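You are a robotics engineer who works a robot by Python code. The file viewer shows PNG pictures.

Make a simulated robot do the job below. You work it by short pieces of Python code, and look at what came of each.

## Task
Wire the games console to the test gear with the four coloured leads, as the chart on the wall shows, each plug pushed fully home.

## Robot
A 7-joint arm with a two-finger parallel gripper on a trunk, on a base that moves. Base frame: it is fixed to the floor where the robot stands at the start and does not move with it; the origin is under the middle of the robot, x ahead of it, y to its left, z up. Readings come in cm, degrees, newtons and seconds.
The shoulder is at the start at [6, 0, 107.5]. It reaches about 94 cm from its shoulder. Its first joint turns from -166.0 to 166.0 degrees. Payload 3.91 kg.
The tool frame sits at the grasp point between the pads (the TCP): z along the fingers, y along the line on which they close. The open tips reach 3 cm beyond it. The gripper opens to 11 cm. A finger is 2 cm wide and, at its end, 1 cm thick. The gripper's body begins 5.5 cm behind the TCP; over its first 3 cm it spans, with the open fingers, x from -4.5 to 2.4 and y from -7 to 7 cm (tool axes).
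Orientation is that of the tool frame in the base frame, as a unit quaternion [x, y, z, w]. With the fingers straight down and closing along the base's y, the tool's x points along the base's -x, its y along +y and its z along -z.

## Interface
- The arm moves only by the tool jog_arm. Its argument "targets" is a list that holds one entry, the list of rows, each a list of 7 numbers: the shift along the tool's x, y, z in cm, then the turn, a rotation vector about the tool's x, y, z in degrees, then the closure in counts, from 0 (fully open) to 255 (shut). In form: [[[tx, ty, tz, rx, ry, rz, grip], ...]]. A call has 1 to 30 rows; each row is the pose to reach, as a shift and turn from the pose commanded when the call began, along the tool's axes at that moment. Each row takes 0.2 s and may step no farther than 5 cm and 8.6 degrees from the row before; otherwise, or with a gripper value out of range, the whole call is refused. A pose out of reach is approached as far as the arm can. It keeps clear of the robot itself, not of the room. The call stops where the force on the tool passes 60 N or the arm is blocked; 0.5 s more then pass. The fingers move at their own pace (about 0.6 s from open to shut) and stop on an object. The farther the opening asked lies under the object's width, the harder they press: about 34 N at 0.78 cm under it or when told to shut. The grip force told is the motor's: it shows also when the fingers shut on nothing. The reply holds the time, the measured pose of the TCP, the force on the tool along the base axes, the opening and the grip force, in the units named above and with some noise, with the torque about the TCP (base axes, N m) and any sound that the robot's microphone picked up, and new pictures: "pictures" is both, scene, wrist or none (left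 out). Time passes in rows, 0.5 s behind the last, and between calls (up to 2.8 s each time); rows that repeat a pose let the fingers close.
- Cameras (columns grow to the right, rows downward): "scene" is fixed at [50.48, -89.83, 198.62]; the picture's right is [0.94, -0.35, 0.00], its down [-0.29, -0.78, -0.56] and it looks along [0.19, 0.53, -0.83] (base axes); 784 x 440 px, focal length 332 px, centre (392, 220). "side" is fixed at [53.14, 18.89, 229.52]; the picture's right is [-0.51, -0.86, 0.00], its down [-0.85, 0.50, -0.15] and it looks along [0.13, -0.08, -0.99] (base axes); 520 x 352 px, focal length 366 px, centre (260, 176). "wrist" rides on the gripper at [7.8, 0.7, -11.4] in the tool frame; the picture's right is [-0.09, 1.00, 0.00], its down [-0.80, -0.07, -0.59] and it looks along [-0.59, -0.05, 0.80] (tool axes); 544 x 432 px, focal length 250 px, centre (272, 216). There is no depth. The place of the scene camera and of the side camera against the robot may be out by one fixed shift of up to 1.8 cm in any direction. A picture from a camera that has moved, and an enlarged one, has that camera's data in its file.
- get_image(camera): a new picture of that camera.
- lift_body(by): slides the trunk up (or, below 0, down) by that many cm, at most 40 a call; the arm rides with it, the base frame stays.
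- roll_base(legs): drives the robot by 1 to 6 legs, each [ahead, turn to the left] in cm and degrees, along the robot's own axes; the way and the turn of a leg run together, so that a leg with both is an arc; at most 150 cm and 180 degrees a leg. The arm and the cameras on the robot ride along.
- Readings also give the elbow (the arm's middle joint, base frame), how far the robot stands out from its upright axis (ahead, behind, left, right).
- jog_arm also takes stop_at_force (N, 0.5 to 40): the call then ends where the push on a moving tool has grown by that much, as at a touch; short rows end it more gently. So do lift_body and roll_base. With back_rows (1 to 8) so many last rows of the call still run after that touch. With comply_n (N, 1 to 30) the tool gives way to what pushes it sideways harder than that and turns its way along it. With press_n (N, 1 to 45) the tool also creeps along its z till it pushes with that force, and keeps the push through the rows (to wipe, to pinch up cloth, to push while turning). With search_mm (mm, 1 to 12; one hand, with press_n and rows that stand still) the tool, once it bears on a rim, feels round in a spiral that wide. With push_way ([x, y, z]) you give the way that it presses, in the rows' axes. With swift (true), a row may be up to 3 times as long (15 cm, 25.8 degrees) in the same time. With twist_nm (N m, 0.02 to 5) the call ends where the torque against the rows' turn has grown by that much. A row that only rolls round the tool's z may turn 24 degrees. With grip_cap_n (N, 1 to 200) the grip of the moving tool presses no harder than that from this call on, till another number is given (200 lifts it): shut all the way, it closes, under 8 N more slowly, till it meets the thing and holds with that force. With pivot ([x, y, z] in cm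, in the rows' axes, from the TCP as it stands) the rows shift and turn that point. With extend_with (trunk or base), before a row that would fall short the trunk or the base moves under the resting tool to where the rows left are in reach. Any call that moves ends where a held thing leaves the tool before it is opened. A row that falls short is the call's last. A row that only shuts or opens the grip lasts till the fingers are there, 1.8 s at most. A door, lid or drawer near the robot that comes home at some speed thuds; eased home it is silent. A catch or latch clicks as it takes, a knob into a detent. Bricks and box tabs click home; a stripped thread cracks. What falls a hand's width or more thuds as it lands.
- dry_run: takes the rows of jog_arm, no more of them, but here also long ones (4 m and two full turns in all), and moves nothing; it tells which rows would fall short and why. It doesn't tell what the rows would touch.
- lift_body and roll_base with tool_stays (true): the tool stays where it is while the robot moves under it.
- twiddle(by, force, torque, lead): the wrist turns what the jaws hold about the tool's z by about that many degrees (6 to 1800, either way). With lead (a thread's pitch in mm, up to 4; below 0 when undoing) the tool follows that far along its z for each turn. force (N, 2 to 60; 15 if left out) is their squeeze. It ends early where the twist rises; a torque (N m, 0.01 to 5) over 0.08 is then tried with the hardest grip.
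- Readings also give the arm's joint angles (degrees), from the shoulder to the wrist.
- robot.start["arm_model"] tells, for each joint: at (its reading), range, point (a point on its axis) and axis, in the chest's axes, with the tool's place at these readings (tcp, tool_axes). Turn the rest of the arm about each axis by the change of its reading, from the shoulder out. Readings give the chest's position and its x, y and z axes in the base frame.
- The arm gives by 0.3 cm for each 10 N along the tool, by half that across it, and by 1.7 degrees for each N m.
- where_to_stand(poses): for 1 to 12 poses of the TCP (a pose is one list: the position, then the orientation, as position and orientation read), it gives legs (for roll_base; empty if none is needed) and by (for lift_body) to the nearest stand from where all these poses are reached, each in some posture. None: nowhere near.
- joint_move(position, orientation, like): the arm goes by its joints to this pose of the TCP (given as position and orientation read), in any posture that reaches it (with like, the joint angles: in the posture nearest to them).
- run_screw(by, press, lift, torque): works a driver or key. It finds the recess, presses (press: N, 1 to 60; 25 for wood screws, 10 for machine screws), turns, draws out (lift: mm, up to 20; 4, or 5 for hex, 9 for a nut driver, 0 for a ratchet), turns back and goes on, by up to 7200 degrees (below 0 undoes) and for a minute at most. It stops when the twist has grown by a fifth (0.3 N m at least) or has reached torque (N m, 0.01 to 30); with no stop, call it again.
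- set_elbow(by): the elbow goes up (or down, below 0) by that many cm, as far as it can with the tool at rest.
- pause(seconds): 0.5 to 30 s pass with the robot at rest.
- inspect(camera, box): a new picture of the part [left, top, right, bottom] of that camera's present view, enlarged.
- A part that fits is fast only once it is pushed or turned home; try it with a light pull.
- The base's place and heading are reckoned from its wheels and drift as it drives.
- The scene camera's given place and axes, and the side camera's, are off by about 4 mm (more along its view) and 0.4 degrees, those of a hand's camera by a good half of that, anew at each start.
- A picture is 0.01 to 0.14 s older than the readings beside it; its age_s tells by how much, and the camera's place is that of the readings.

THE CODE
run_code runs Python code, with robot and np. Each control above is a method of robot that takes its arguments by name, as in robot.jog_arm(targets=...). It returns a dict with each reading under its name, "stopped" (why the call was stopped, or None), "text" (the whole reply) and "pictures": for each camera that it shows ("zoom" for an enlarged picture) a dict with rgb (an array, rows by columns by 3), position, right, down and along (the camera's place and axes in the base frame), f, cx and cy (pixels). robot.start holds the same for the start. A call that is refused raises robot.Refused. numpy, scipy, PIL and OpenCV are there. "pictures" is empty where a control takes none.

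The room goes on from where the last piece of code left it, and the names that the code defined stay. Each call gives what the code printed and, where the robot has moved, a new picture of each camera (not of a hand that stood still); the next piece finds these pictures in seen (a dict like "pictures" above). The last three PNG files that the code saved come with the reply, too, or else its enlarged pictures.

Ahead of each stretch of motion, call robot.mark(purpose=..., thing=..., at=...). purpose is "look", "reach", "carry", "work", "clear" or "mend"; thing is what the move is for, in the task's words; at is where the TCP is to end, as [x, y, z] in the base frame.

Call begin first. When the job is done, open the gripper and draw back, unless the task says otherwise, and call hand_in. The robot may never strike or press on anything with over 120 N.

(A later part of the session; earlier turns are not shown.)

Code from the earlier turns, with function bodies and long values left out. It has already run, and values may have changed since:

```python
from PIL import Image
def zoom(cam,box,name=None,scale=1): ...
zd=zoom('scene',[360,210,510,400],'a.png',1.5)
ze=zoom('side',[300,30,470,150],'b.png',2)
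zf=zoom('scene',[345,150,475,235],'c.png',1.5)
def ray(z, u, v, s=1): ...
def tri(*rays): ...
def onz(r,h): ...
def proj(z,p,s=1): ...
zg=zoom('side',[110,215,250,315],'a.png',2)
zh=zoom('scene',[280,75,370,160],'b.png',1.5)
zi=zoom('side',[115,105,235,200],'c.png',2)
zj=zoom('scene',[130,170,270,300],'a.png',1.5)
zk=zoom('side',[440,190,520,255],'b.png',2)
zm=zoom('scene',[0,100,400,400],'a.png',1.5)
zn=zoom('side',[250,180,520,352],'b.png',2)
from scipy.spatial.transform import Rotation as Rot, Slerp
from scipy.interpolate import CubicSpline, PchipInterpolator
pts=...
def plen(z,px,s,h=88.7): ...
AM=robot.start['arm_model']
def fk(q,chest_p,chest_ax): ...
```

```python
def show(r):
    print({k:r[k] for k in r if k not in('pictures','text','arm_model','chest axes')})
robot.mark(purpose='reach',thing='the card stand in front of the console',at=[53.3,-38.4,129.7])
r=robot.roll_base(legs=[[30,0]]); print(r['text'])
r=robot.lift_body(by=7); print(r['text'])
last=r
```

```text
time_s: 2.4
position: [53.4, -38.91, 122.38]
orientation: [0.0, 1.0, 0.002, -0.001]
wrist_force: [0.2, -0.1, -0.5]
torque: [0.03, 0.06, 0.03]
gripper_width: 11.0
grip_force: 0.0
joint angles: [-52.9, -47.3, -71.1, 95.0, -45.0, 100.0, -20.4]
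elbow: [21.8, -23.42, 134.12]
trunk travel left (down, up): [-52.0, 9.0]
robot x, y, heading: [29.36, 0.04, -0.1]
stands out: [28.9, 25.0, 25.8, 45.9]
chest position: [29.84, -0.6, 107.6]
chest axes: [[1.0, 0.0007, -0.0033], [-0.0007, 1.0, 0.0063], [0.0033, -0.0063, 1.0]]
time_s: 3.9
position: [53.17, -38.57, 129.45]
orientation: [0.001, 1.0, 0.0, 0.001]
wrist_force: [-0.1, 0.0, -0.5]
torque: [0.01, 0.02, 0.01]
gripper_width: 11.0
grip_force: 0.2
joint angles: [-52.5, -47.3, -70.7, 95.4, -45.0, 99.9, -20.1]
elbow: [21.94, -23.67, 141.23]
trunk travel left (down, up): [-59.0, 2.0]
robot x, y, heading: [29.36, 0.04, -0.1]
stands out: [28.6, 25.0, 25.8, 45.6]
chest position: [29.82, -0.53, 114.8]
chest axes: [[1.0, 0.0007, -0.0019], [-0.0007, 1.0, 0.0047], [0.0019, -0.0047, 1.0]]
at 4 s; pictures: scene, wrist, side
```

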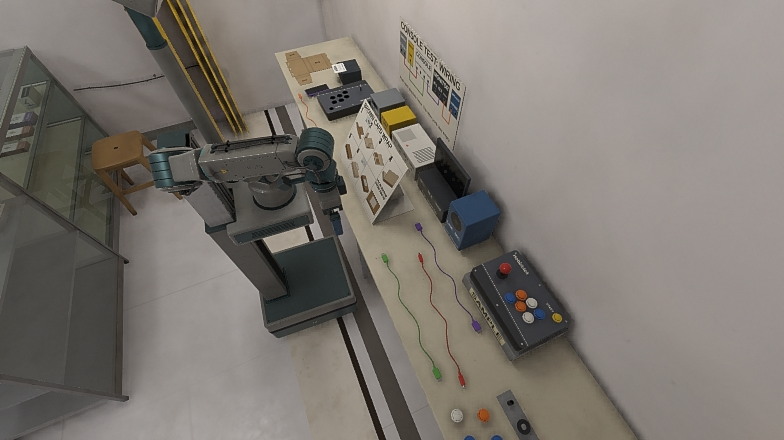

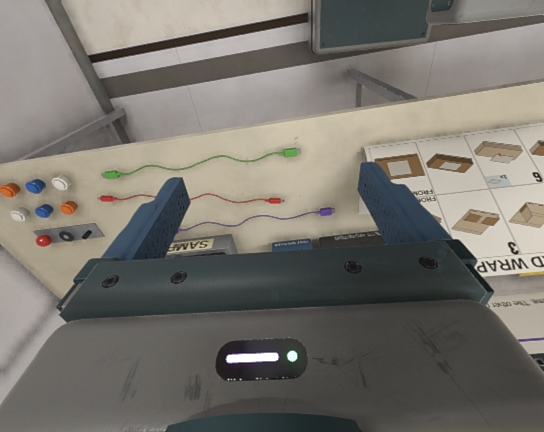

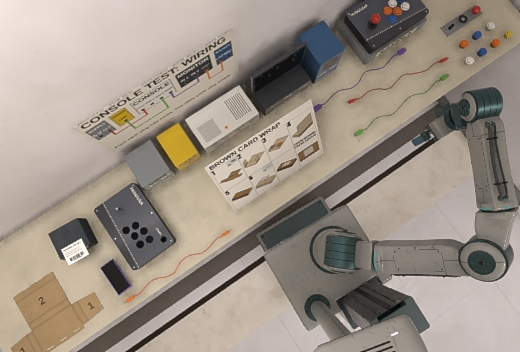

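```python
from PIL import ImageDraw
def overlay(z,pts,name,s=2):
    im=Image.fromarray(z['rgb']); im=im.resize((int(im.width*s),int(im.height*s)),Image.LANCZOS)
    d=ImageDraw.Draw(im)
    for k,p in pts.items():
        u,v=proj(z,p,s)
        d.line([u-7,v,u-2,v],fill='cyan');d.line([u+2,v,u+7,v],fill='cyan');d.line([u,v-7,u,v-2],fill='cyan');d.line([u,v+2,u,v+7],fill='cyan');d.text((u+8,v+4),str(k),fill='cyan')
    im.save(name)
KP={'pA':[84.6,-26.27,88.99],'rA':[79.92,-39.35,89.],'rB':[75.48,-81.54,89.2],'gA':[67.5,-34.82,88.89],'gB':[69.28,-77.35,88.92],'cbR':[67.72,-18.54,88.52]}
w1=zoom('wrist',[240,90,400,220])
print({a:b for a,b in w1.items() if a!='rgb'})
overlay(w1,KP,'a.png')
w2=zoom('wrist',[60,110,220,240]); overlay(w2,KP,'b.png')
print({a:b for a,b in w2.items() if a!='rgb'})
YAW=np.radians(3.0)
D=np.array([np.cos(YAW),np.sin(YAW),0]);S=np.array([-np.sin(YAW),np.cos(YAW),0]);Z=np.array([0,0,1.])
def mkR(x,z):
    z=np.array(z,float);z/=np.linalg.norm(z);x=np.array(x,float);x=x-z*(x@z);x/=np.linalg.norm(x)
    return Rot.from_matrix(np.c_[x,np.cross(z,x),z])
def pose(r): return np.array(r['position'],float),Rot.from_quat(r['orientation'])
def torows(p0,R0,P,Rs,G):
    return [[*map(float,R0.inv().apply(p-p0)),*map(float,(R0.inv()*R).as_rotvec(degrees=True)),float(g)] for p,R,g in zip(P,Rs,G)]
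def cnt(w): return float(np.clip(255*(1-w/11.0),0,255))
ctop=np.array([81.41,2.97,114.4]); cup=0.5*D+0.866*Z
Rcard=mkR(-S,-cup)
p0,R0=pose(last)
rows=torows(p0,R0,[ctop+cup*8,ctop-cup*2,ctop-cup*2+Z*1.5-D*9],[Rcard]*3,[0,0,0])
print(robot.dry_run(targets=[rows])['text'])
```

```text
{'position': array([ 45.33, -38.03, 140.98]), 'right': array([ 0.09,  1.  , -0.  ]), 'down': array([ 0.8 , -0.07,  0.6 ]), 'along': array([ 0.59, -0.05, -0.8 ]), 'f': 830.9, 'cx': 112.5, 'cy': 418.7, 'age_s': 0.123}
{'position': array([ 45.33, -38.03, 140.98]), 'right': array([ 0.09,  1.  , -0.  ]), 'down': array([ 0.8 , -0.07,  0.6 ]), 'along': array([ 0.59, -0.05, -0.8 ]), 'f': 830.9, 'cx': 710.6, 'cy': 352.2, 'age_s': 0.123}
every row is in reach
at 4 s; pictures: scene, wrist, side, a.png, b.png
```

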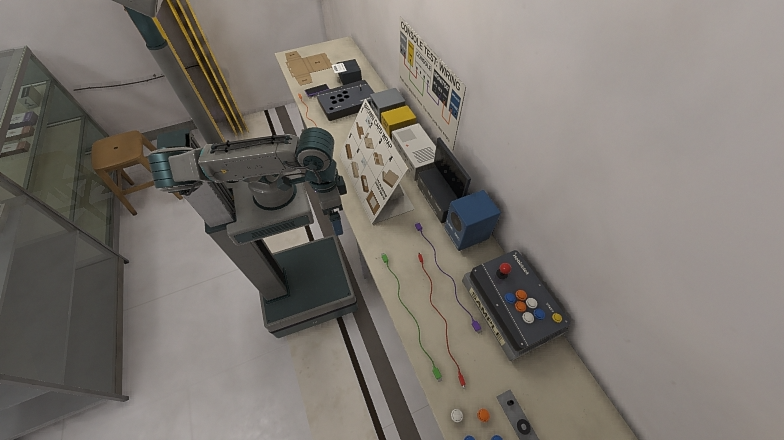

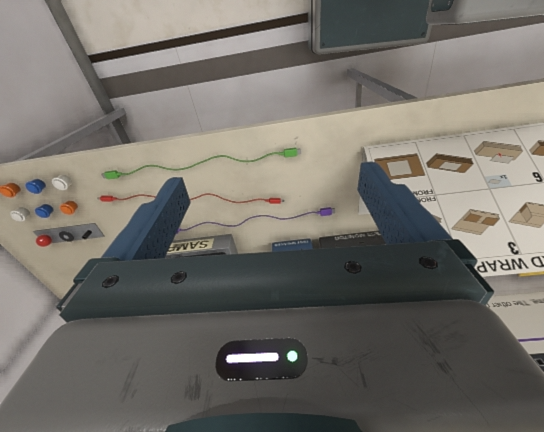

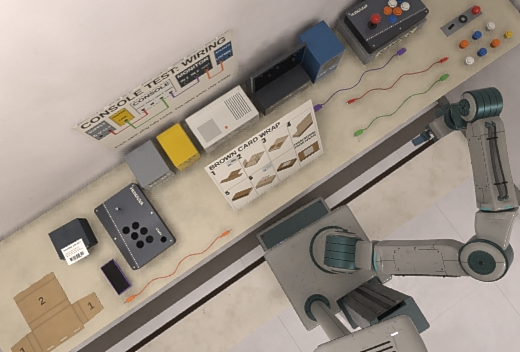

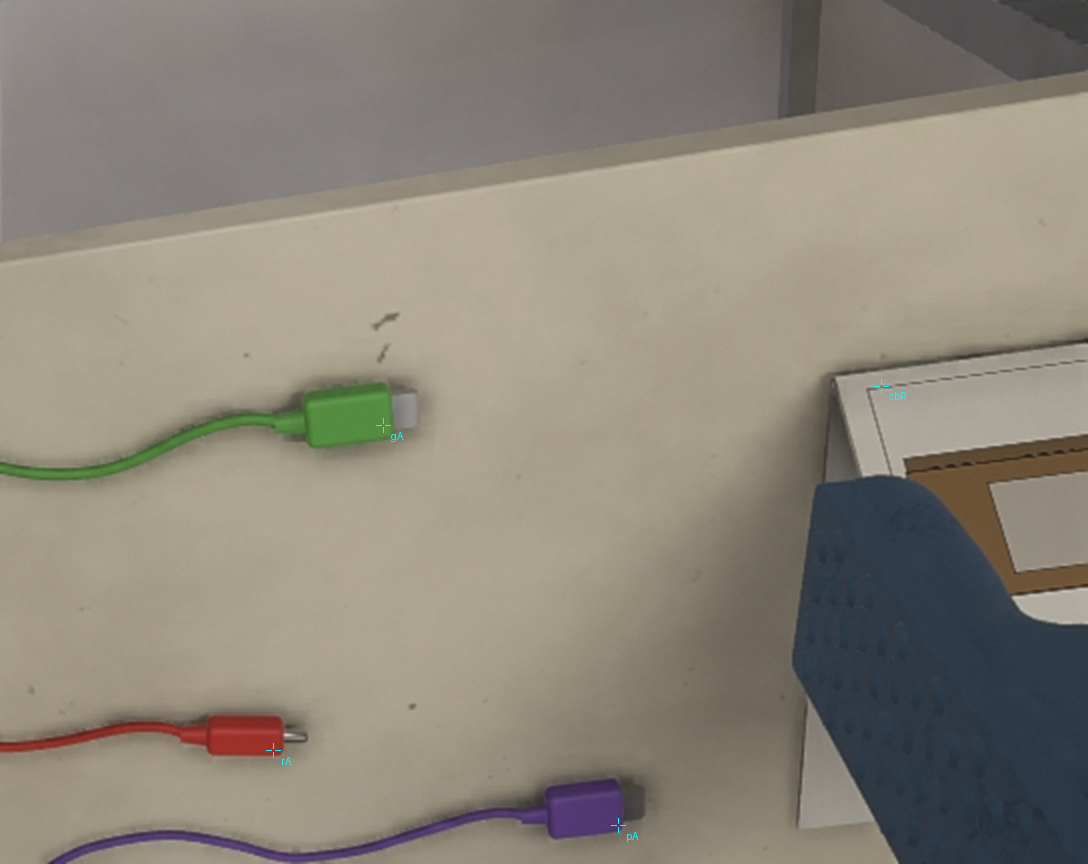

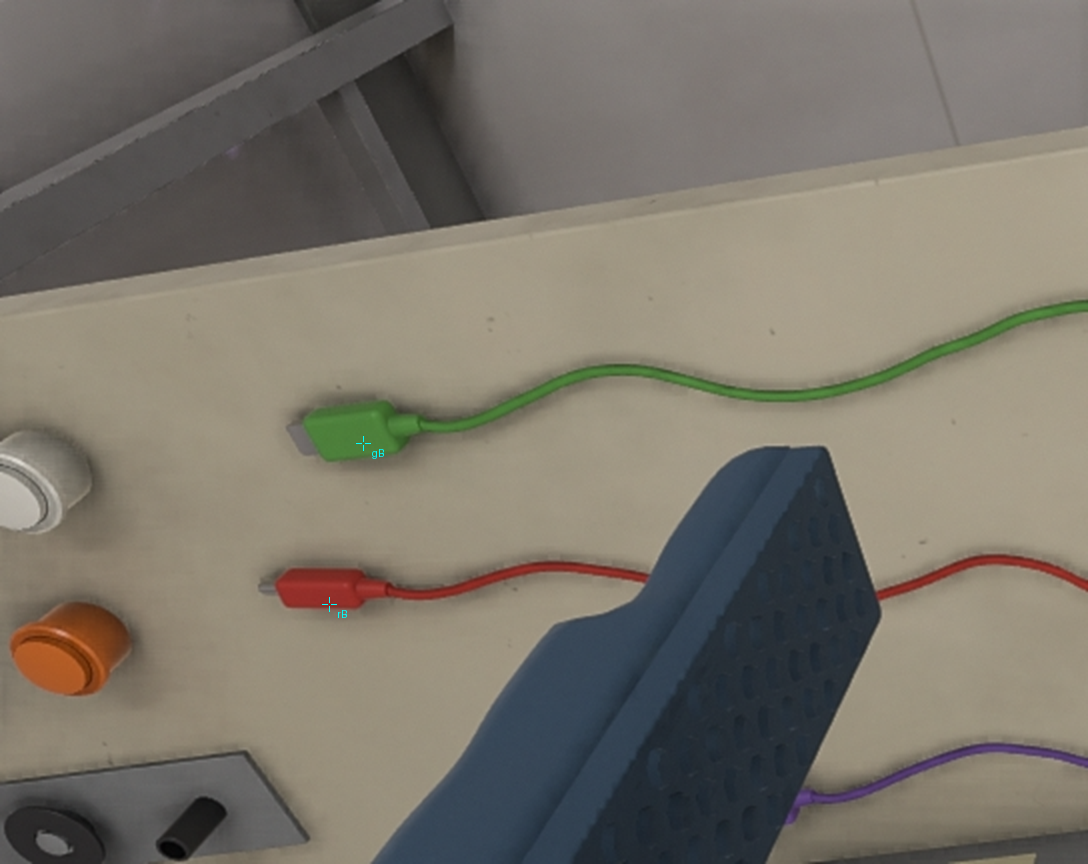

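```python
from scipy.optimize import least_squares
obs=[(w1,'gA',348,415),(w1,'rA',246,736),(w1,'pA',586,810),(w1,'cbR',833,377),(w2,'gB',350,432),(w2,'rB',320,589)]
sol=least_squares(lambda t:np.concatenate([proj(z,np.array(KP[k])+t,2)-[u,v] for z,k,u,v in obs]),[0,0,0]);OFF=sol.x;print(OFF,sol.fun)
CMD={'p':pose(last)[0],'R':pose(last)[1],'g':0.0}
LOG=[]
def plan(wps,g=None,vmax=22.,wmax=36.,nmin=3,gspan=(0,0.8)):
    """wps: list of (p,R). smooth path from the commanded pose"""
    P=[CMD['p']]+[np.array(w[0],float) for w in wps]; Rs=[CMD['R']]+[w[1] for w in wps]
    seg=[max(np.linalg.norm(P[i+1]-P[i])/vmax,np.degrees((Rs[i].inv()*Rs[i+1]).magnitude())/wmax,1e-3) for i in range(len(wps))]
    t=np.r_[0,np.cumsum(seg)]
    sp=PchipInterpolator(t,np.array(P)); sl=Slerp(t,Rot.concatenate(Rs))
    n=max(nmin,int(np.ceil(t[-1]/0.2))+2)
    while True:
        k=np.arange(n)+0.5; w=np.minimum(1,np.minimum(k,n-k)/2.5); u=np.clip(np.cumsum(w)/w.sum(),0,1)
        PP=sp(u*t[-1]);RR=sl(u*t[-1])
        A=np.vstack([P[0],PP]);B=Rot.concatenate([Rs[0],RR])
        if np.linalg.norm(np.diff(A,axis=0),axis=1).max()<4.95 and np.degrees((B[:-1].inv()*B[1:]).magnitude()).max()<8.4: break
        n+=1
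    g0=CMD['g']; g=g0 if g is None else g
    G=g0+(g-g0)*np.clip((u-gspan[0])/(gspan[1]-gspan[0]),0,1)
    return list(PP),[RR[i] for i in range(n)],list(G)
def brief(r):
    p,R=pose(r)
    print('t',r['time_s'],'p',p,'err',p-CMD['p'],'rot err',(R*CMD['R'].inv()).as_rotvec(degrees=True),'F',r['wrist_force'],'T',r['torque'],'w',r['gripper_width'],'gf',r['grip_force'],'stop',r['stopped'])
    print('   q',r['joint angles'],'elbow',r['elbow'],'chest',r['chest position'])
    std=('time_s','position','orientation','wrist_force:','torque','gripper_width','grip_force','joint angles','elbow','trunk travel','robot x','stands out','chest')
    for l in r['text'].split('\n'):
        if not l.startswith(std): print('   >>',l)
def run(P,Rs,G,**kw):
    global last
    for i in range(0,len(P),30):
        rows=torows(CMD['p'],CMD['R'],P[i:i+30],Rs[i:i+30],G[i:i+30])
        r=robot.jog_arm(targets=[rows],**kw); last=r; LOG.append(r)
        CMD.update(p=np.array(P[i:i+30][-1]),R=Rs[i:i+30][-1],g=G[i:i+30][-1])
        brief(r)
        if r['stopped'] or 'press_n' in kw or 'comply_n' in kw:
            CMD['p']=pose(r)[0]
            if r['stopped']: break
    return r
def go(wps,g=None,vmax=22.,wmax=36.,nmin=3,hold=0,gspan=(0,0.8),**kw):
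    P,Rs,G=plan(wps,g,vmax,wmax,nmin,gspan)
    return run(P+[P[-1]]*hold,Rs+[Rs[-1]]*hold,G+[G[-1]]*hold,**kw)
def grip(g,n=1,**kw): return run([CMD['p']]*n,[CMD['R']]*n,[g]*n,**kw)
def dry(wps):
    print(robot.dry_run(targets=[torows(CMD['p'],CMD['R'],[np.array(w[0],float) for w in wps],[w[1] for w in wps],[CMD['g']]*len(wps))])['text'])
ct=ctop+OFF
pre=ct+cup*7
robot.mark(purpose='reach',thing='the card stand in front of the console',at=list(ct-cup*2))
r=go([(pre,Rcard)],g=cnt(5))
```

```text
[ 0.05 -1.1  -1.22] [-0.24  0.54 -2.29 -0.02 -1.77  0.66  2.56 -0.52  2.19 -1.4  -0.99  0.85]
t 8.3 p [ 84.88   2.24 119.27] err [-0.07  0.19  0.03] rot err [0.07 0.1  0.09] F [0.4, -0.1, 0.1] T [0.03, 0.01, -0.02] w 4.99 gf 0.0 stop None
   q [-147.4, -55.3, -104.3, 72.2, -36.4, 114.2, -54.9] elbow [63.97, -14.13, 135.45] chest [29.82, -0.5, 114.82]
   >> joints allow a turn about the tool's z of: [250.0, -110.0]
at 8 s; pictures: scene, wrist, side
```

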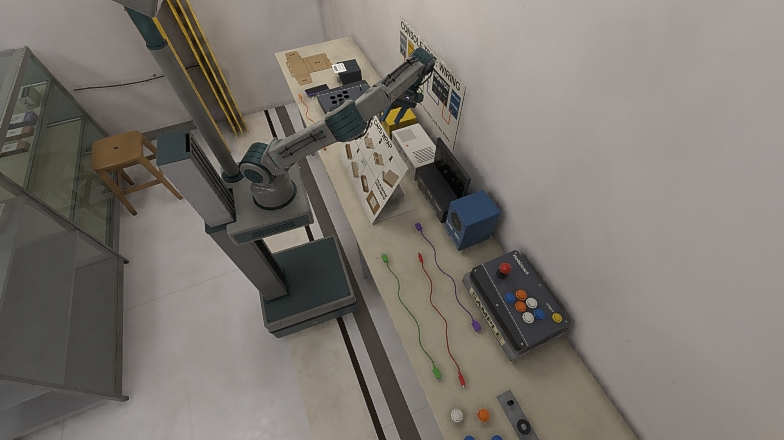

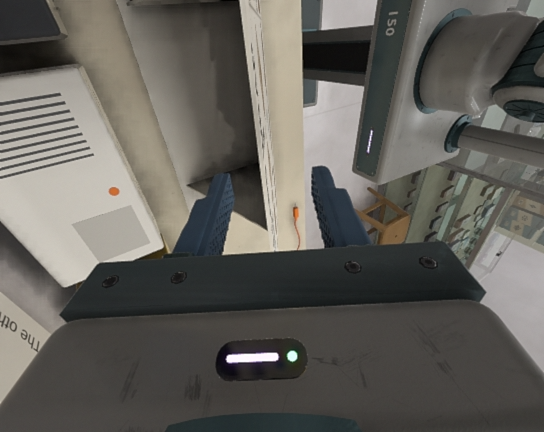

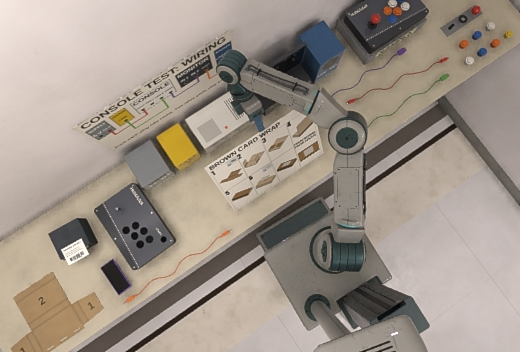

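```python
w=zoom('wrist',[120,0,440,260])
p,R=pose(last)
overlay(w,{'ct':ct,'ct+5':ct+5*S,'ct-5':ct-5*S,'bot':ct-29.7*cup,'bot+10':ct-29.7*cup+10*S,'f1':p+R.apply([1,2.5,3]),'f2':p+R.apply([1,-2.5,3]),'f3':p+R.apply([-1,2.5,3]),'f4':p+R.apply([-1,-2.5,3])},'a.png')
```

```text
at 8 s; pictures: a.png
```

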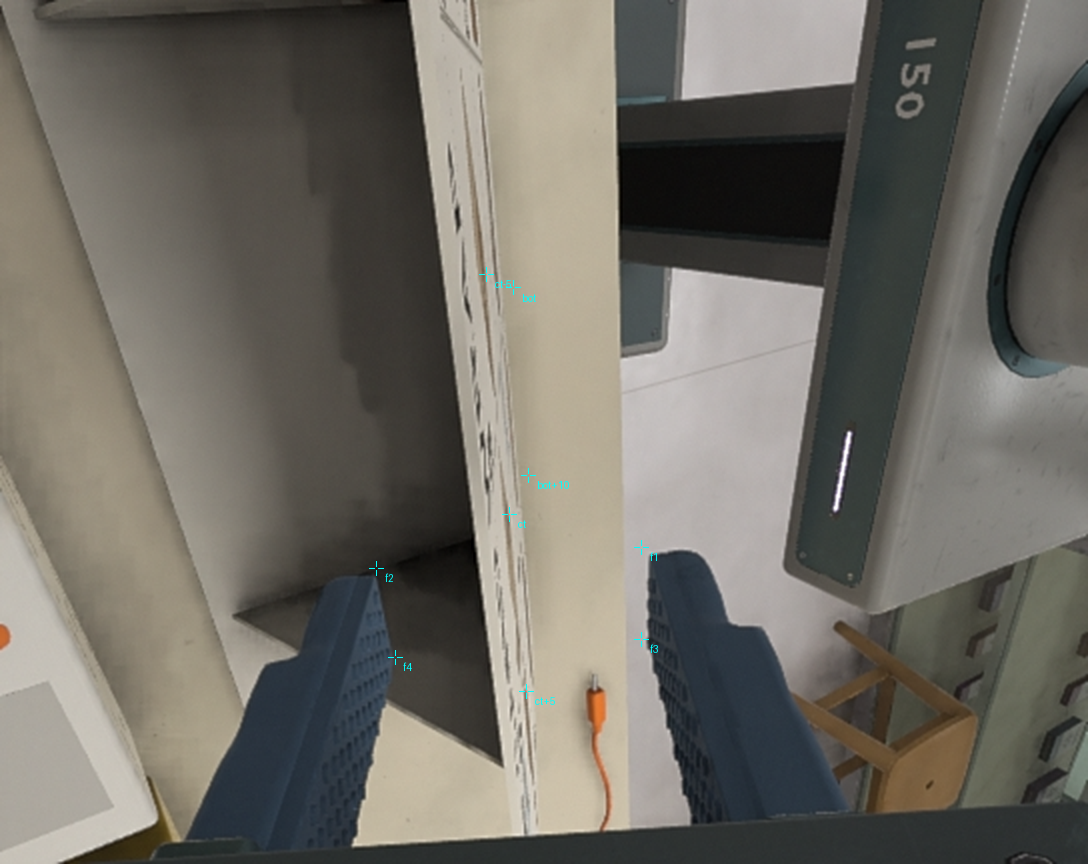

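```python
ct=ct+Rcard.apply([0,-0.75,0])
cg=ct-cup*2
r=go([(ct+cup*3.5,Rcard),(cg,Rcard)],g=cnt(3),vmax=10)
r=grip(255,n=1)
r=robot.pause(seconds=0.5);print(r['text'])
```

```text
t 10.1 p [ 80.87   2.09 111.1 ] err [-0.24  0.24  0.03] rot err [-0.22 -0.09  0.25] F [0.1, -0.1, 0.6] T [0.06, -0.03, -0.01] w 2.98 gf 0.1 stop None
   q [-140.7, -57.8, -104.3, 89.5, -38.4, 101.6, -50.5] elbow [63.57, -17.61, 133.85] chest [29.82, -0.51, 114.82]
   >> joints allow a turn about the tool's z of: [240.0, -130.0]
t 10.9 p [ 80.85   2.05 111.06] err [-0.26  0.2  -0.01] rot err [ 0.09 -0.08  0.16] F [1.0, 0.5, -0.3] T [0.02, 0.01, -0.03] w 0.27 gf 34.2 stop None
   q [-140.6, -57.9, -104.3, 89.6, -38.4, 101.6, -50.6] elbow [63.07, -17.9, 133.81] chest [29.82, -0.51, 114.82]
   >> mean force: [0.08, 0.25, 0.24]
   >> joints allow a turn about the tool's z of: [240.0, -130.0]
time_s: 11.4
position: [80.86, 2.05, 111.05]
orientation: [0.702, -0.664, -0.178, 0.187]
wrist_force: [0.0, 0.2, -0.6]
mean force: [-0.01, 0.59, 0.09]
torque: [0.02, -0.01, -0.04]
gripper_width: 0.28
grip_force: 34.1
joint angles: [-140.6, -57.9, -104.3, 89.6, -38.4, 101.6, -50.6]
elbow: [63.07, -17.9, 133.81]
trunk travel left (down, up): [-59.0, 2.0]
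robot x, y, heading: [29.36, 0.04, -0.1]
stands out: [68.2, 25.0, 25.8, 27.0]
chest position: [29.83, -0.51, 114.82]
chest axes: [[1.0, 0.0007, -0.0021], [-0.0007, 1.0, 0.0045], [0.0021, -0.0045, 1.0]]
at 11 s; pictures: scene, wrist, side
```

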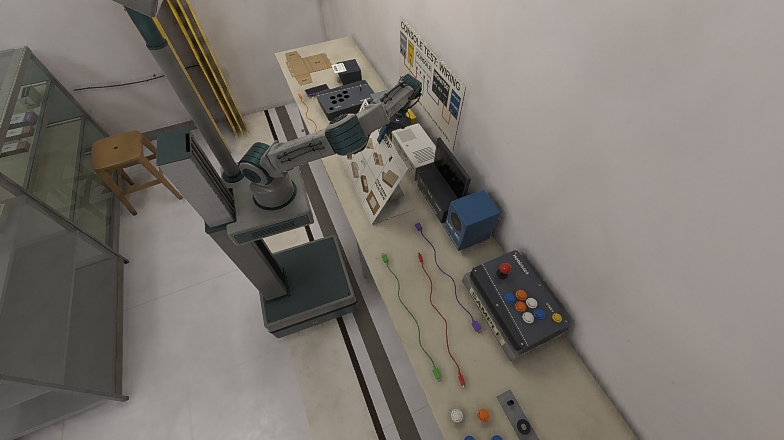

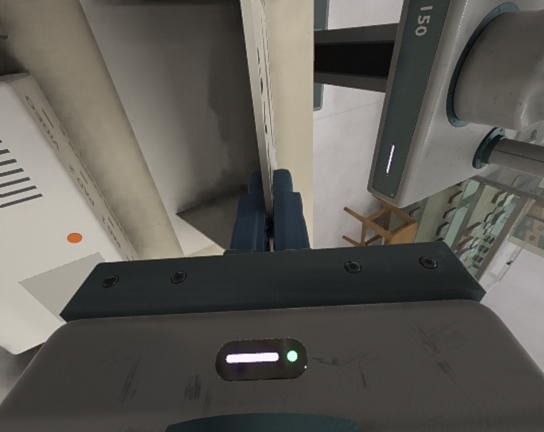

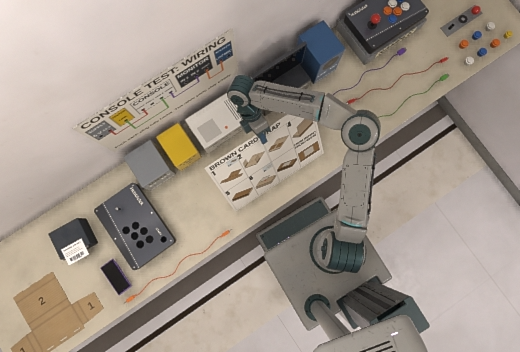

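```python
wcard0=zoom('wrist',[0,50,200,260])
robot.mark(purpose='carry',thing='the card stand in front of the console',at=list(cg-9*D))
r=run([cg+Z*h for h in (0.15,0.3,0.5,0.7,0.95,1.2)],[Rcard]*6,[255]*6,stop_at_force=10)
```

```text
t 13.1 p [ 80.89   1.95 112.4 ] err [-0.22  0.1   0.13] rot err [0.35 0.03 0.18] F [-0.2, -0.3, -1.9] T [0.0, -0.15, -0.01] w 0.28 gf 33.8 stop None
   q [-140.4, -57.2, -103.5, 88.7, -37.6, 102.8, -50.9] elbow [62.84, -17.77, 134.2] chest [29.84, -0.51, 114.82]
   >> joints allow a turn about the tool's z of: [240.0, -130.0]
at 13 s; pictures: scene, wrist, side, 037_zoom.png
```

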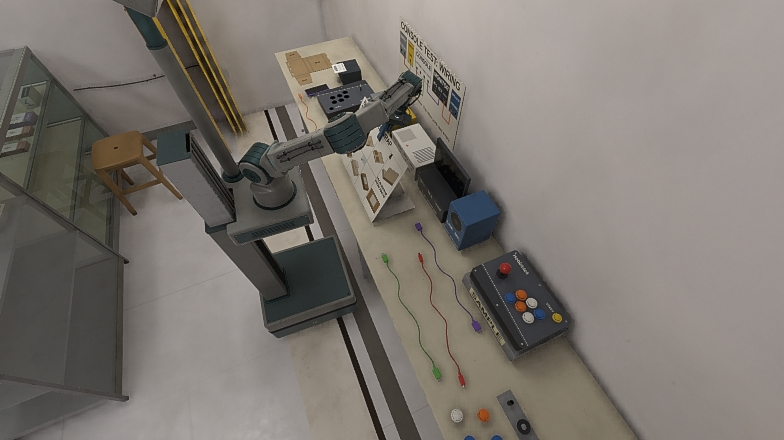

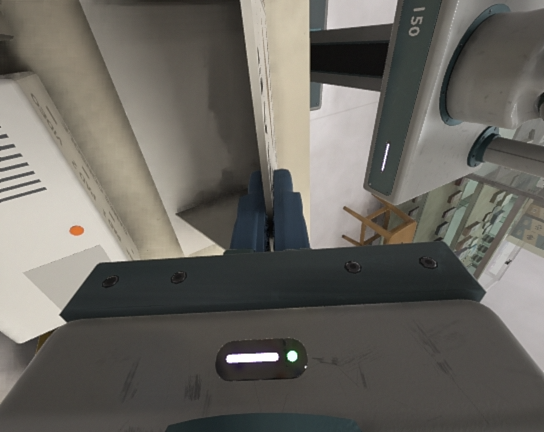

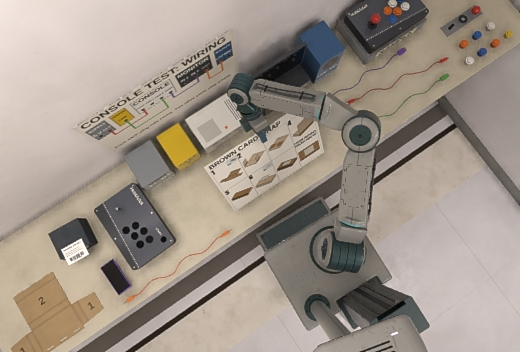

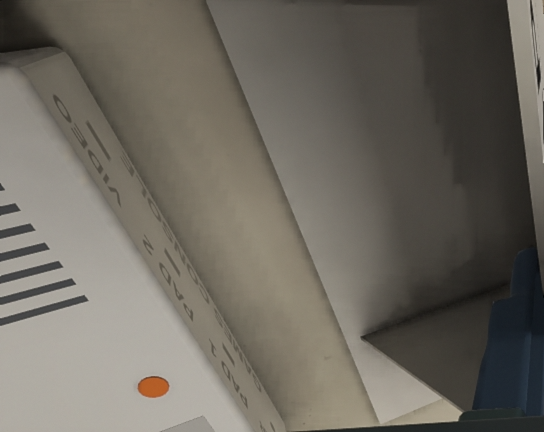

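```python
cg2=cg-9.5*D
r=go([(cg-7.5*D+1.2*Z,Rcard),(cg2+0.5*Z,Rcard),(cg2+0.02*Z,Rcard)],vmax=7)
print(robot.pause(seconds=0.5)['mean force'])
```

```text
t 15.4 p [ 71.44   1.49 111.01] err [-0.18  0.14 -0.08] rot err [0.35 0.03 0.18] F [0.0, -0.3, -2.7] T [0.01, -0.11, 0.02] w 0.28 gf 34.0 stop None
   q [-128.4, -51.2, -98.1, 109.9, -33.3, 93.0, -46.5] elbow [56.95, -21.39, 137.94] chest [29.8, -0.6, 114.57]
   >> joints allow a turn about the tool's z of: [250.0, -150.0]
[-0.09, -0.11, -2.9]
at 16 s; pictures: scene, wrist, side
```

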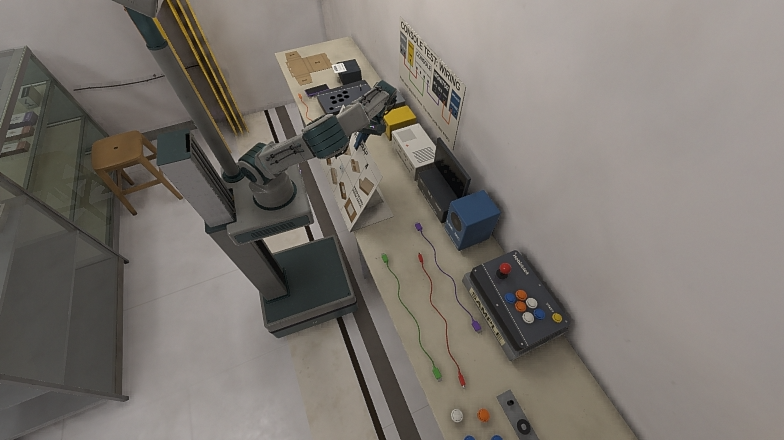

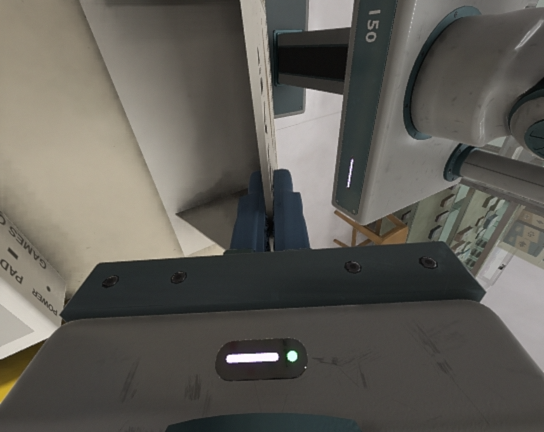

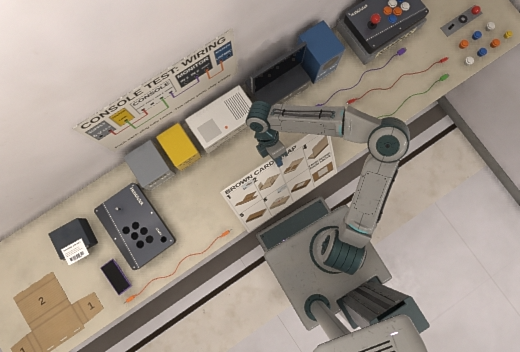

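```python
wcard1=zoom('wrist',[0,190,140,330])
r=run([cg2-Z*h for h in (0.06,0.12,0.18,0.24,0.3,0.36,0.42)],[Rcard]*7,[255]*7,stop_at_force=2.5)
```

```text
t 17.3 p [ 71.58   1.45 111.  ] err [-0.04  0.1   0.35] rot err [-0.01  0.02  0.11] F [0.1, -0.3, -2.6] T [-0.12, -0.14, -0.01] w 0.28 gf 34.3 stop stopped in row 4: the force on the tool changed by as much as was asked; the commanded pose now lies on the row's line, as far along as the tool got
   q [-128.6, -51.3, -98.3, 109.8, -33.5, 93.0, -46.4] elbow [57.25, -21.16, 137.85] chest [29.79, -0.59, 114.57]
   >> joints allow a turn about the tool's z of: [250.0, -150.0]
   >> stopped in row 4: the force on the tool changed by as much as was asked; the commanded pose now lies on the row's line, as far along as the tool got
at 17 s; pictures: scene, wrist, side, 043_zoom.png
```

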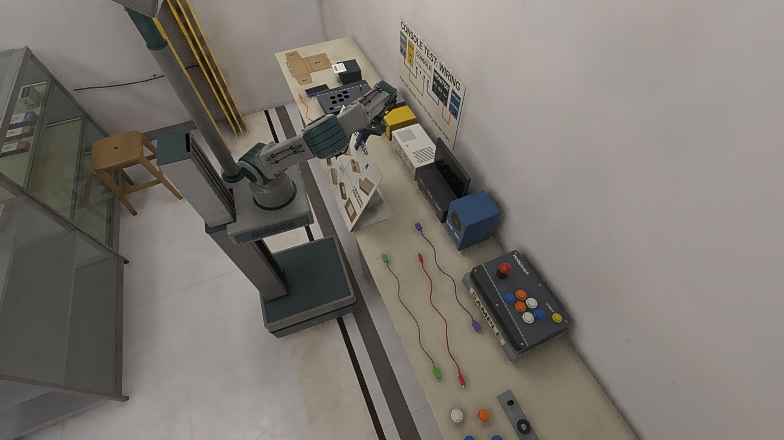

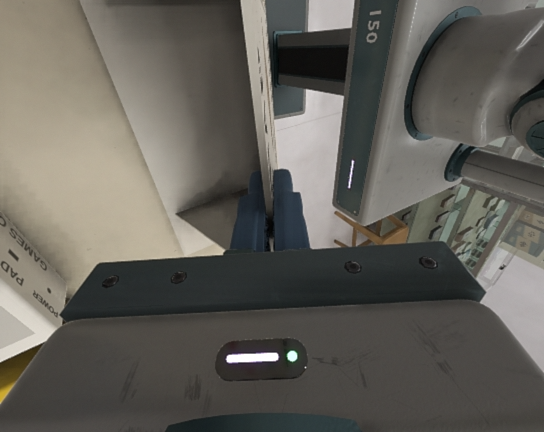

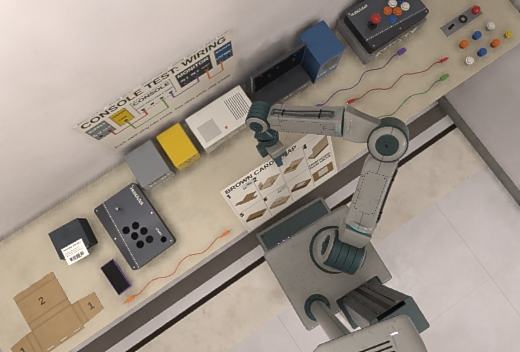

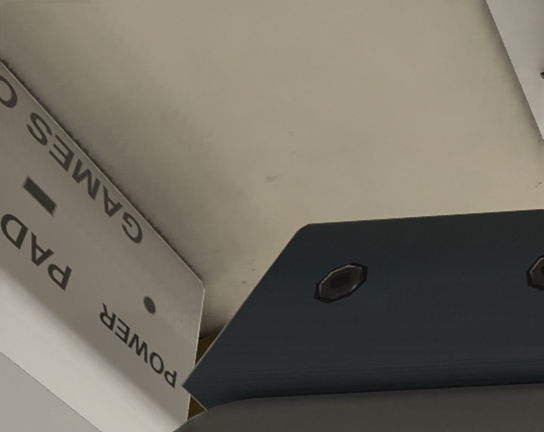

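```python
CMD['p']=pose(last)[0]+np.array([0.1,-0.1,0])
HT=87.1
a=onz(ray(w1,183,735,2),HT+0.55);b=onz(ray(w1,306,736,2),HT+0.55)
ax=(b-a)/np.linalg.norm(b-a);print(a,b,ax)
def Rgrip(ax,tilt=0):
    ax=np.array([ax[0],ax[1],0.]);ax/=np.linalg.norm(ax);t=np.radians(tilt)
    return mkR(-ax,-Z*np.cos(t)+ax*np.sin(t))
gp=b-ax*2.9
robot.mark(purpose='clear',thing='the card stand in front of the console',at=list(cg2+cup*8))
grip(cnt(3),n=1)
robot.mark(purpose='reach',thing='red lead, first plug',at=[gp[0],gp[1],HT+3.15])
Rg=Rgrip(ax)
sl=Slerp([0,1],Rot.concatenate([Rcard,Rg]))
r=go([(cg2+cup*7.5,Rcard),([79,-14,119],sl(0.45)),([gp[0],-34,111],sl(0.9)),([gp[0],gp[1],HT+8],Rg)],g=cnt(3.6),vmax=20)
w=zoom('wrist',[210,110,335,210])
overlay(w,{'a':a,'b':b},'a.png')
```

```text
[ 79.81 -42.77  87.65] [ 80.26 -38.09  87.65] [0.1 1.  0. ]
t 18.2 p [ 71.4    1.48 111.01] err [-0.28  0.13  0.01] rot err [0.03 0.18 0.26] F [0.7, 0.2, 0.3] T [-0.02, 0.02, 0.03] w 2.99 gf 0.1 stop None
   q [-128.6, -51.3, -98.3, 109.9, -33.4, 93.0, -46.4] elbow [56.95, -21.21, 137.87] chest [29.8, -0.6, 114.57]
   >> mean force: [-0.01, 0.31, -0.2]
   >> joints allow a turn about the tool's z of: [250.0, -150.0]
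t 22.4 p [ 79.87 -40.85  95.03] err [-0.11  0.13 -0.07] rot err [-0.15  0.17 -0.  ] F [0.0, 0.2, 0.6] T [-0.02, 0.0, 0.02] w 3.58 gf 0.0 stop None
   q [-101.1, -71.8, -111.1, 83.0, -68.8, 72.5, -86.9] elbow [45.87, -35.02, 124.9] chest [29.69, -0.54, 114.45]
   >> joints allow a turn about the tool's z of: [270.0, -80.0]
at 22 s; pictures: scene, wrist, side, a.png
```

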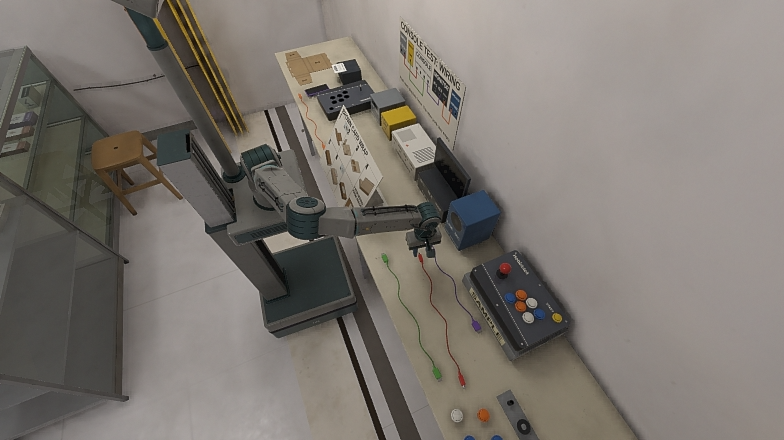

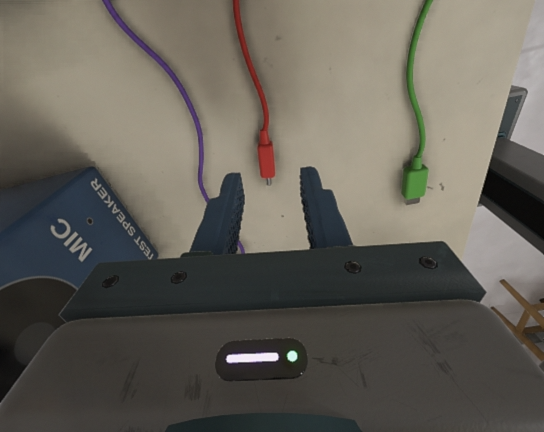

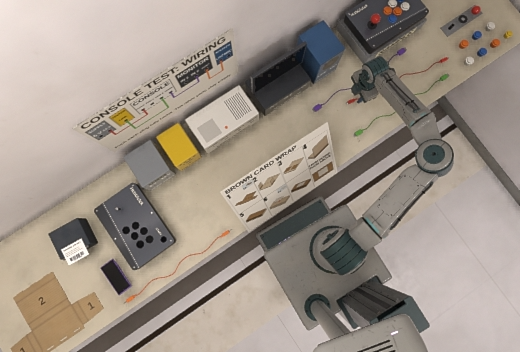

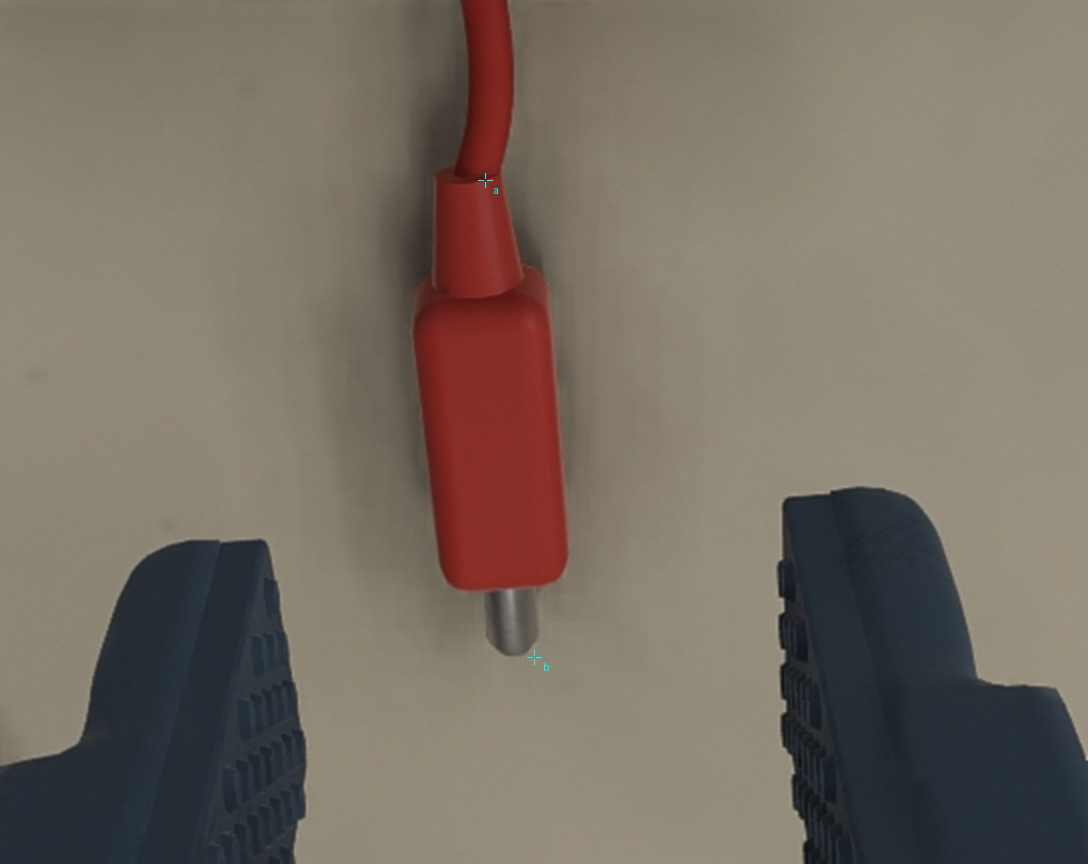

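```python
wr0=w
print(tri(ray(w,469,176,2),ray(w1,183,735,2)),tri(ray(w,512,638,2),ray(w1,306,736,2)))
a=onz(ray(w,469,176,2),HT+0.55);b=onz(ray(w,512,638,2),HT+0.55)
for nm,(u,v) in {'backL':(415,325),'backR':(550,315),'frontL':(441,588),'frontR':(569,582)}.items(): print(nm,onz(ray(w,u,v,2),HT+1.0))
ax=(b-a)/np.linalg.norm(b-a);print(a,b,ax)
front=onz(ray(w,505,586,2),HT+1.05)
gp=front-ax*1.8; gp=a+ax*((gp-a)@ax); print(gp)
Rg=Rgrip(ax)
e=pose(last)[0]-CMD['p']
tg=np.array([gp[0],gp[1],HT+3.6])-e
r=go([(tg,Rg)],g=cnt(2.8),vmax=8)
r=run([tg-Z*0.1*i for i in range(1,12)],[Rg]*11,[CMD['g']]*11,stop_at_force=2.5)
w=zoom('wrist',[210,115,335,235],'a.png',2)
```

```text
(array([ 79.95, -42.78,  87.44]), [np.float64(0.012498733912976309), np.float64(0.012498733912952985)]) (array([ 80.51, -38.11,  87.25]), [np.float64(0.02398657370919043), np.float64(0.02398657370919017)])
backL [ 80.63 -41.79  88.1 ]
backR [ 79.45 -41.66  88.1 ]
frontL [ 80.95 -39.24  88.1 ]
frontR [ 79.75 -39.08  88.1 ]
[ 79.94 -42.84  87.65] [ 80.44 -38.35  87.65] [0.11 0.99 0.  ]
[ 80.15 -40.96  87.65]
t 23.8 p [ 79.87 -40.84  90.77] err [-0.39  0.25  0.  ] rot err [0.02 0.32 0.2 ] F [-0.6, -0.4, -0.2] T [0.01, 0.03, 0.01] w 2.88 gf 0.0 stop None
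   q [-104.0, -72.5, -118.5, 81.8, -66.9, 66.1, -87.5] elbow [47.55, -35.05, 124.23] chest [29.71, -0.62, 114.77]
   >> joints allow a turn about the tool's z of: [270.0, -80.0]
t 26.3 p [ 80.08 -40.91  89.67] err [-0.18  0.18  0.  ] rot err [0.02 0.32 0.2 ] F [-1.0, -0.8, -0.4] T [-0.02, -0.04, -0.05] w 2.88 gf 0.1 stop None
   q [-104.2, -73.4, -119.0, 81.6, -67.5, 65.5, -87.3] elbow [47.74, -35.0, 123.46] chest [29.71, -0.62, 114.77]
   >> joints allow a turn about the tool's z of: [270.0, -80.0]
at 26 s; pictures: scene, wrist, side, a.png
```

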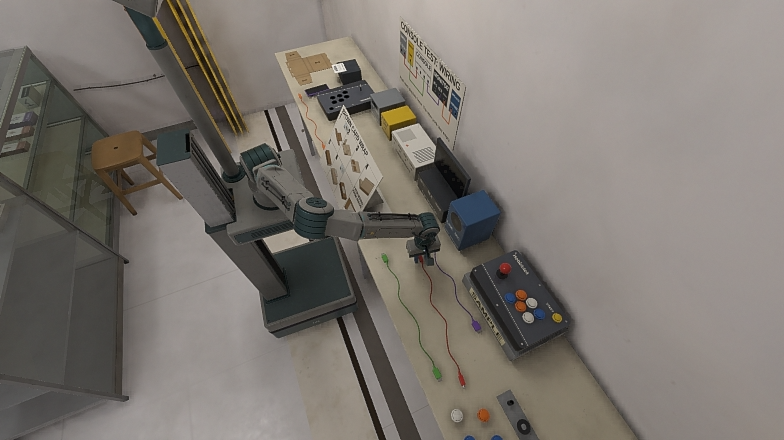

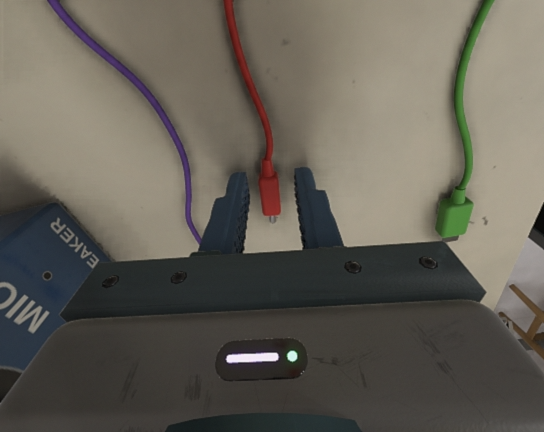

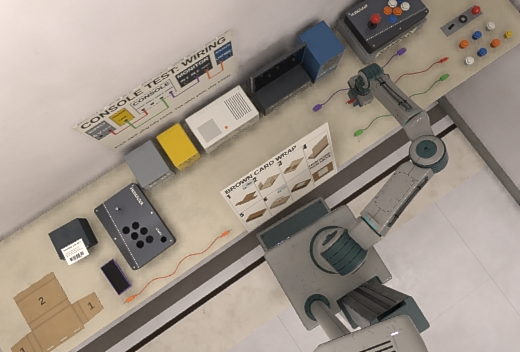

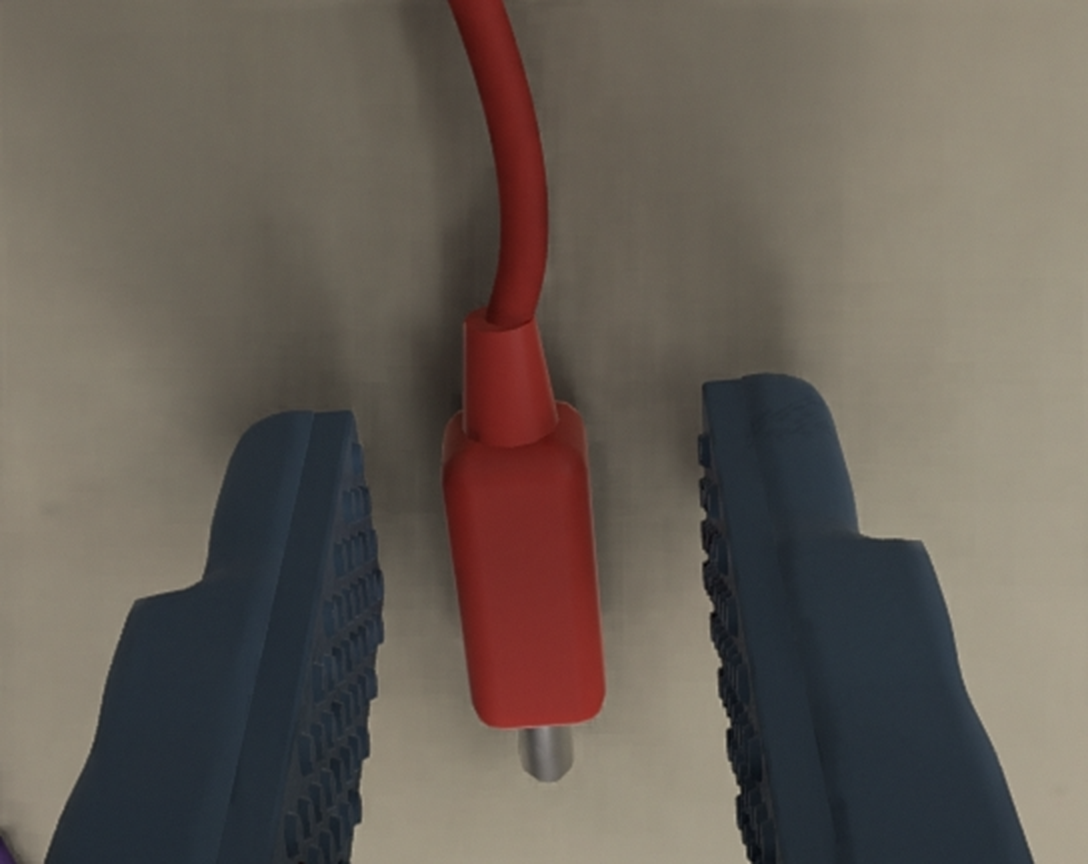

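```python
wr1=w
print('boot',tri(ray(wr0,469,176,2),ray(wr1,501,319,2)))
print('front top',tri(ray(wr0,505,588,2),ray(wr1,540,725,2)))
print('tip top',tri(ray(wr0,513,656,2),ray(wr1,548,781,2)))
print('boot top',tri(ray(wr0,478,296,2),ray(wr1,511,446,2)))
p,R=pose(last)
print(R.inv().apply(w['position']-p),R.inv().apply(w['along']))
def onplane(r,p0,n):
    o,d=r; return o+d*((np.array(p0)-o)@n)/(d@n)
for u,v,y in [(353,411,-1.44),(703,383,1.44),(703,383,1.5)]:
    print(R.inv().apply(onplane(ray(w,u,v,2),p+R.apply([0,0,3]),R.apply([0,0,1]))-p))
ws=zoom('wrist',[420,160,520,250],'a.png',2)
z=zoom('scene',[400,240,450,275],'b.png',1.5)
```

```text
boot (array([ 80.02, -42.66,  87.06]), [np.float64(0.03171862257702522), np.float64(0.03171862257702949)])
front top (array([ 80.45, -38.82,  87.5 ]), [np.float64(0.033157504299097945), np.float64(0.033157504299061294)])
tip top (array([ 80.57, -37.84,  87.09]), [np.float64(0.03143123716009893), np.float64(0.031431237160124505)])
boot top (array([ 80.12, -41.77,  87.58]), [np.float64(0.03431928249189255), np.float64(0.03431928249190389)])
[  7.85   0.69 -11.35] [-0.59 -0.05  0.8 ]
[ 0.83 -1.58  3.  ]
[0.83 1.49 3.  ]
[0.83 1.49 3.  ]
at 26 s; pictures: a.png, b.png
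```

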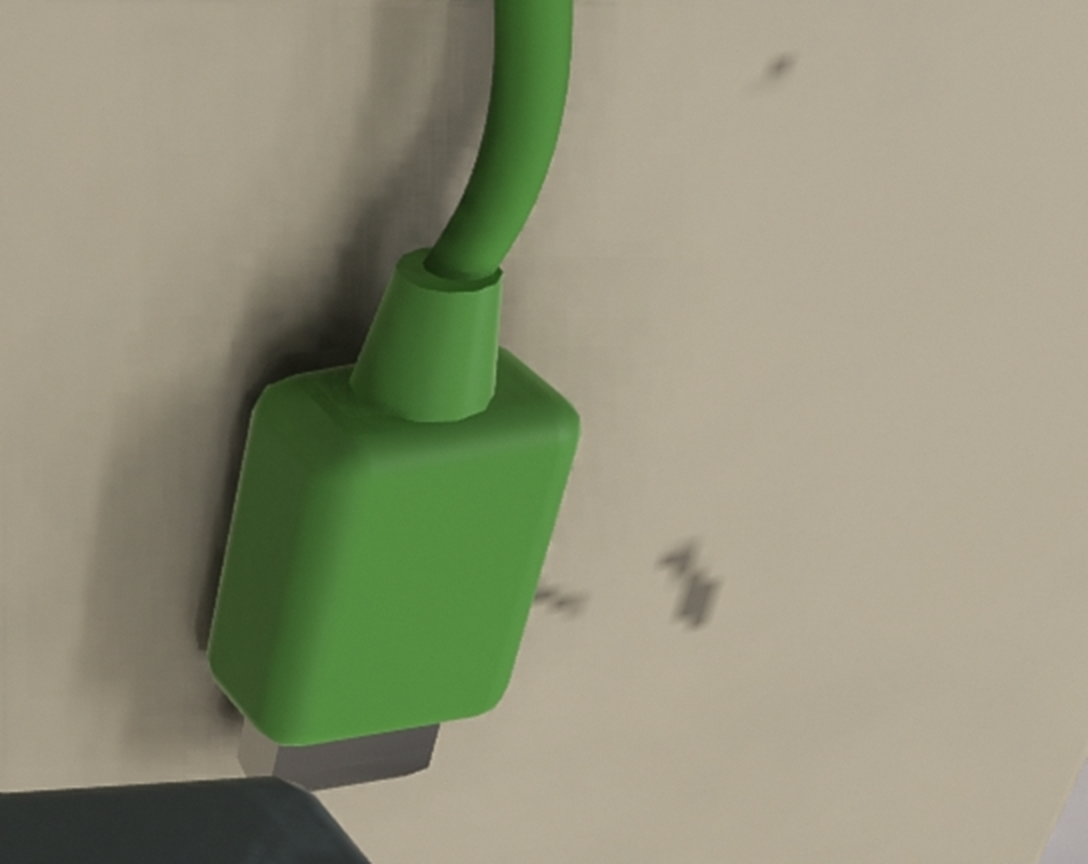

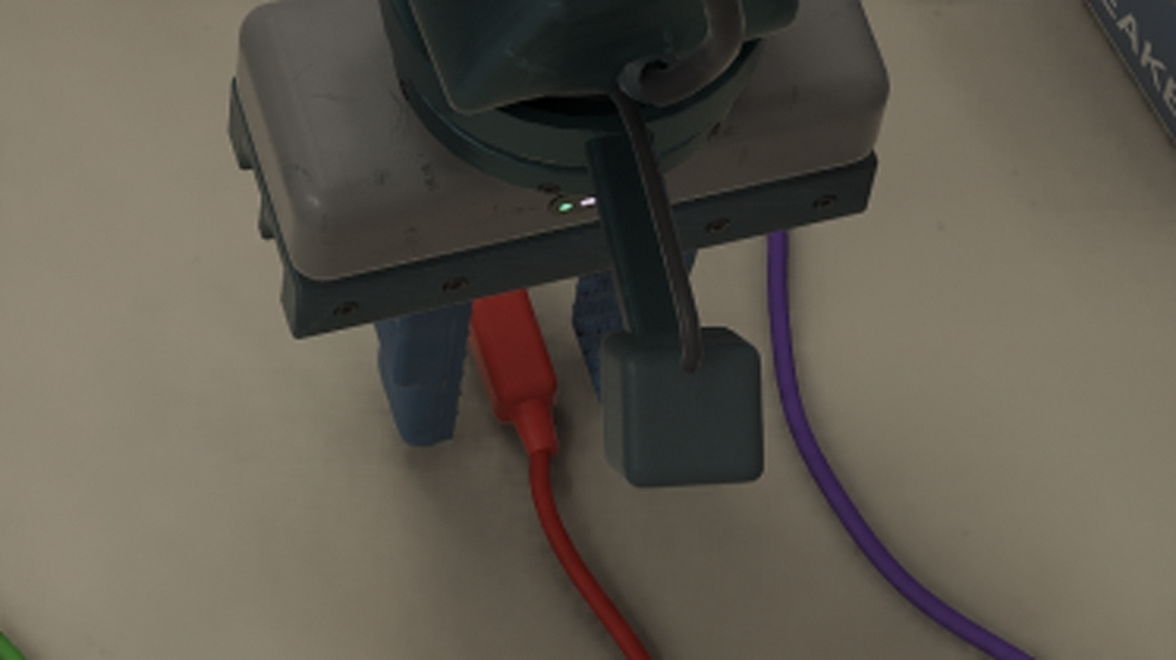

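```python
p0=CMD['p'].copy()
r=run([p0-Z*0.08*i+ax*min(0.2,0.1*i) for i in range(1,11)],[Rg]*10,[CMD['g']]*10,stop_at_force=2.5)
```

```text
t 28.5 p [ 80.05 -40.7   89.06] err [-0.24  0.19  0.19] rot err [0.09 0.24 0.2 ] F [-0.6, -0.2, 1.9] T [0.01, 0.04, 0.02] w 2.86 gf 0.2 stop None
   q [-104.4, -73.8, -119.4, 82.0, -68.1, 64.8, -86.7] elbow [48.12, -35.01, 122.96] chest [29.69, -0.61, 114.77]
   >> joints allow a turn about the tool's z of: [270.0, -80.0]
at 29 s; pictures: scene, wrist, side
```

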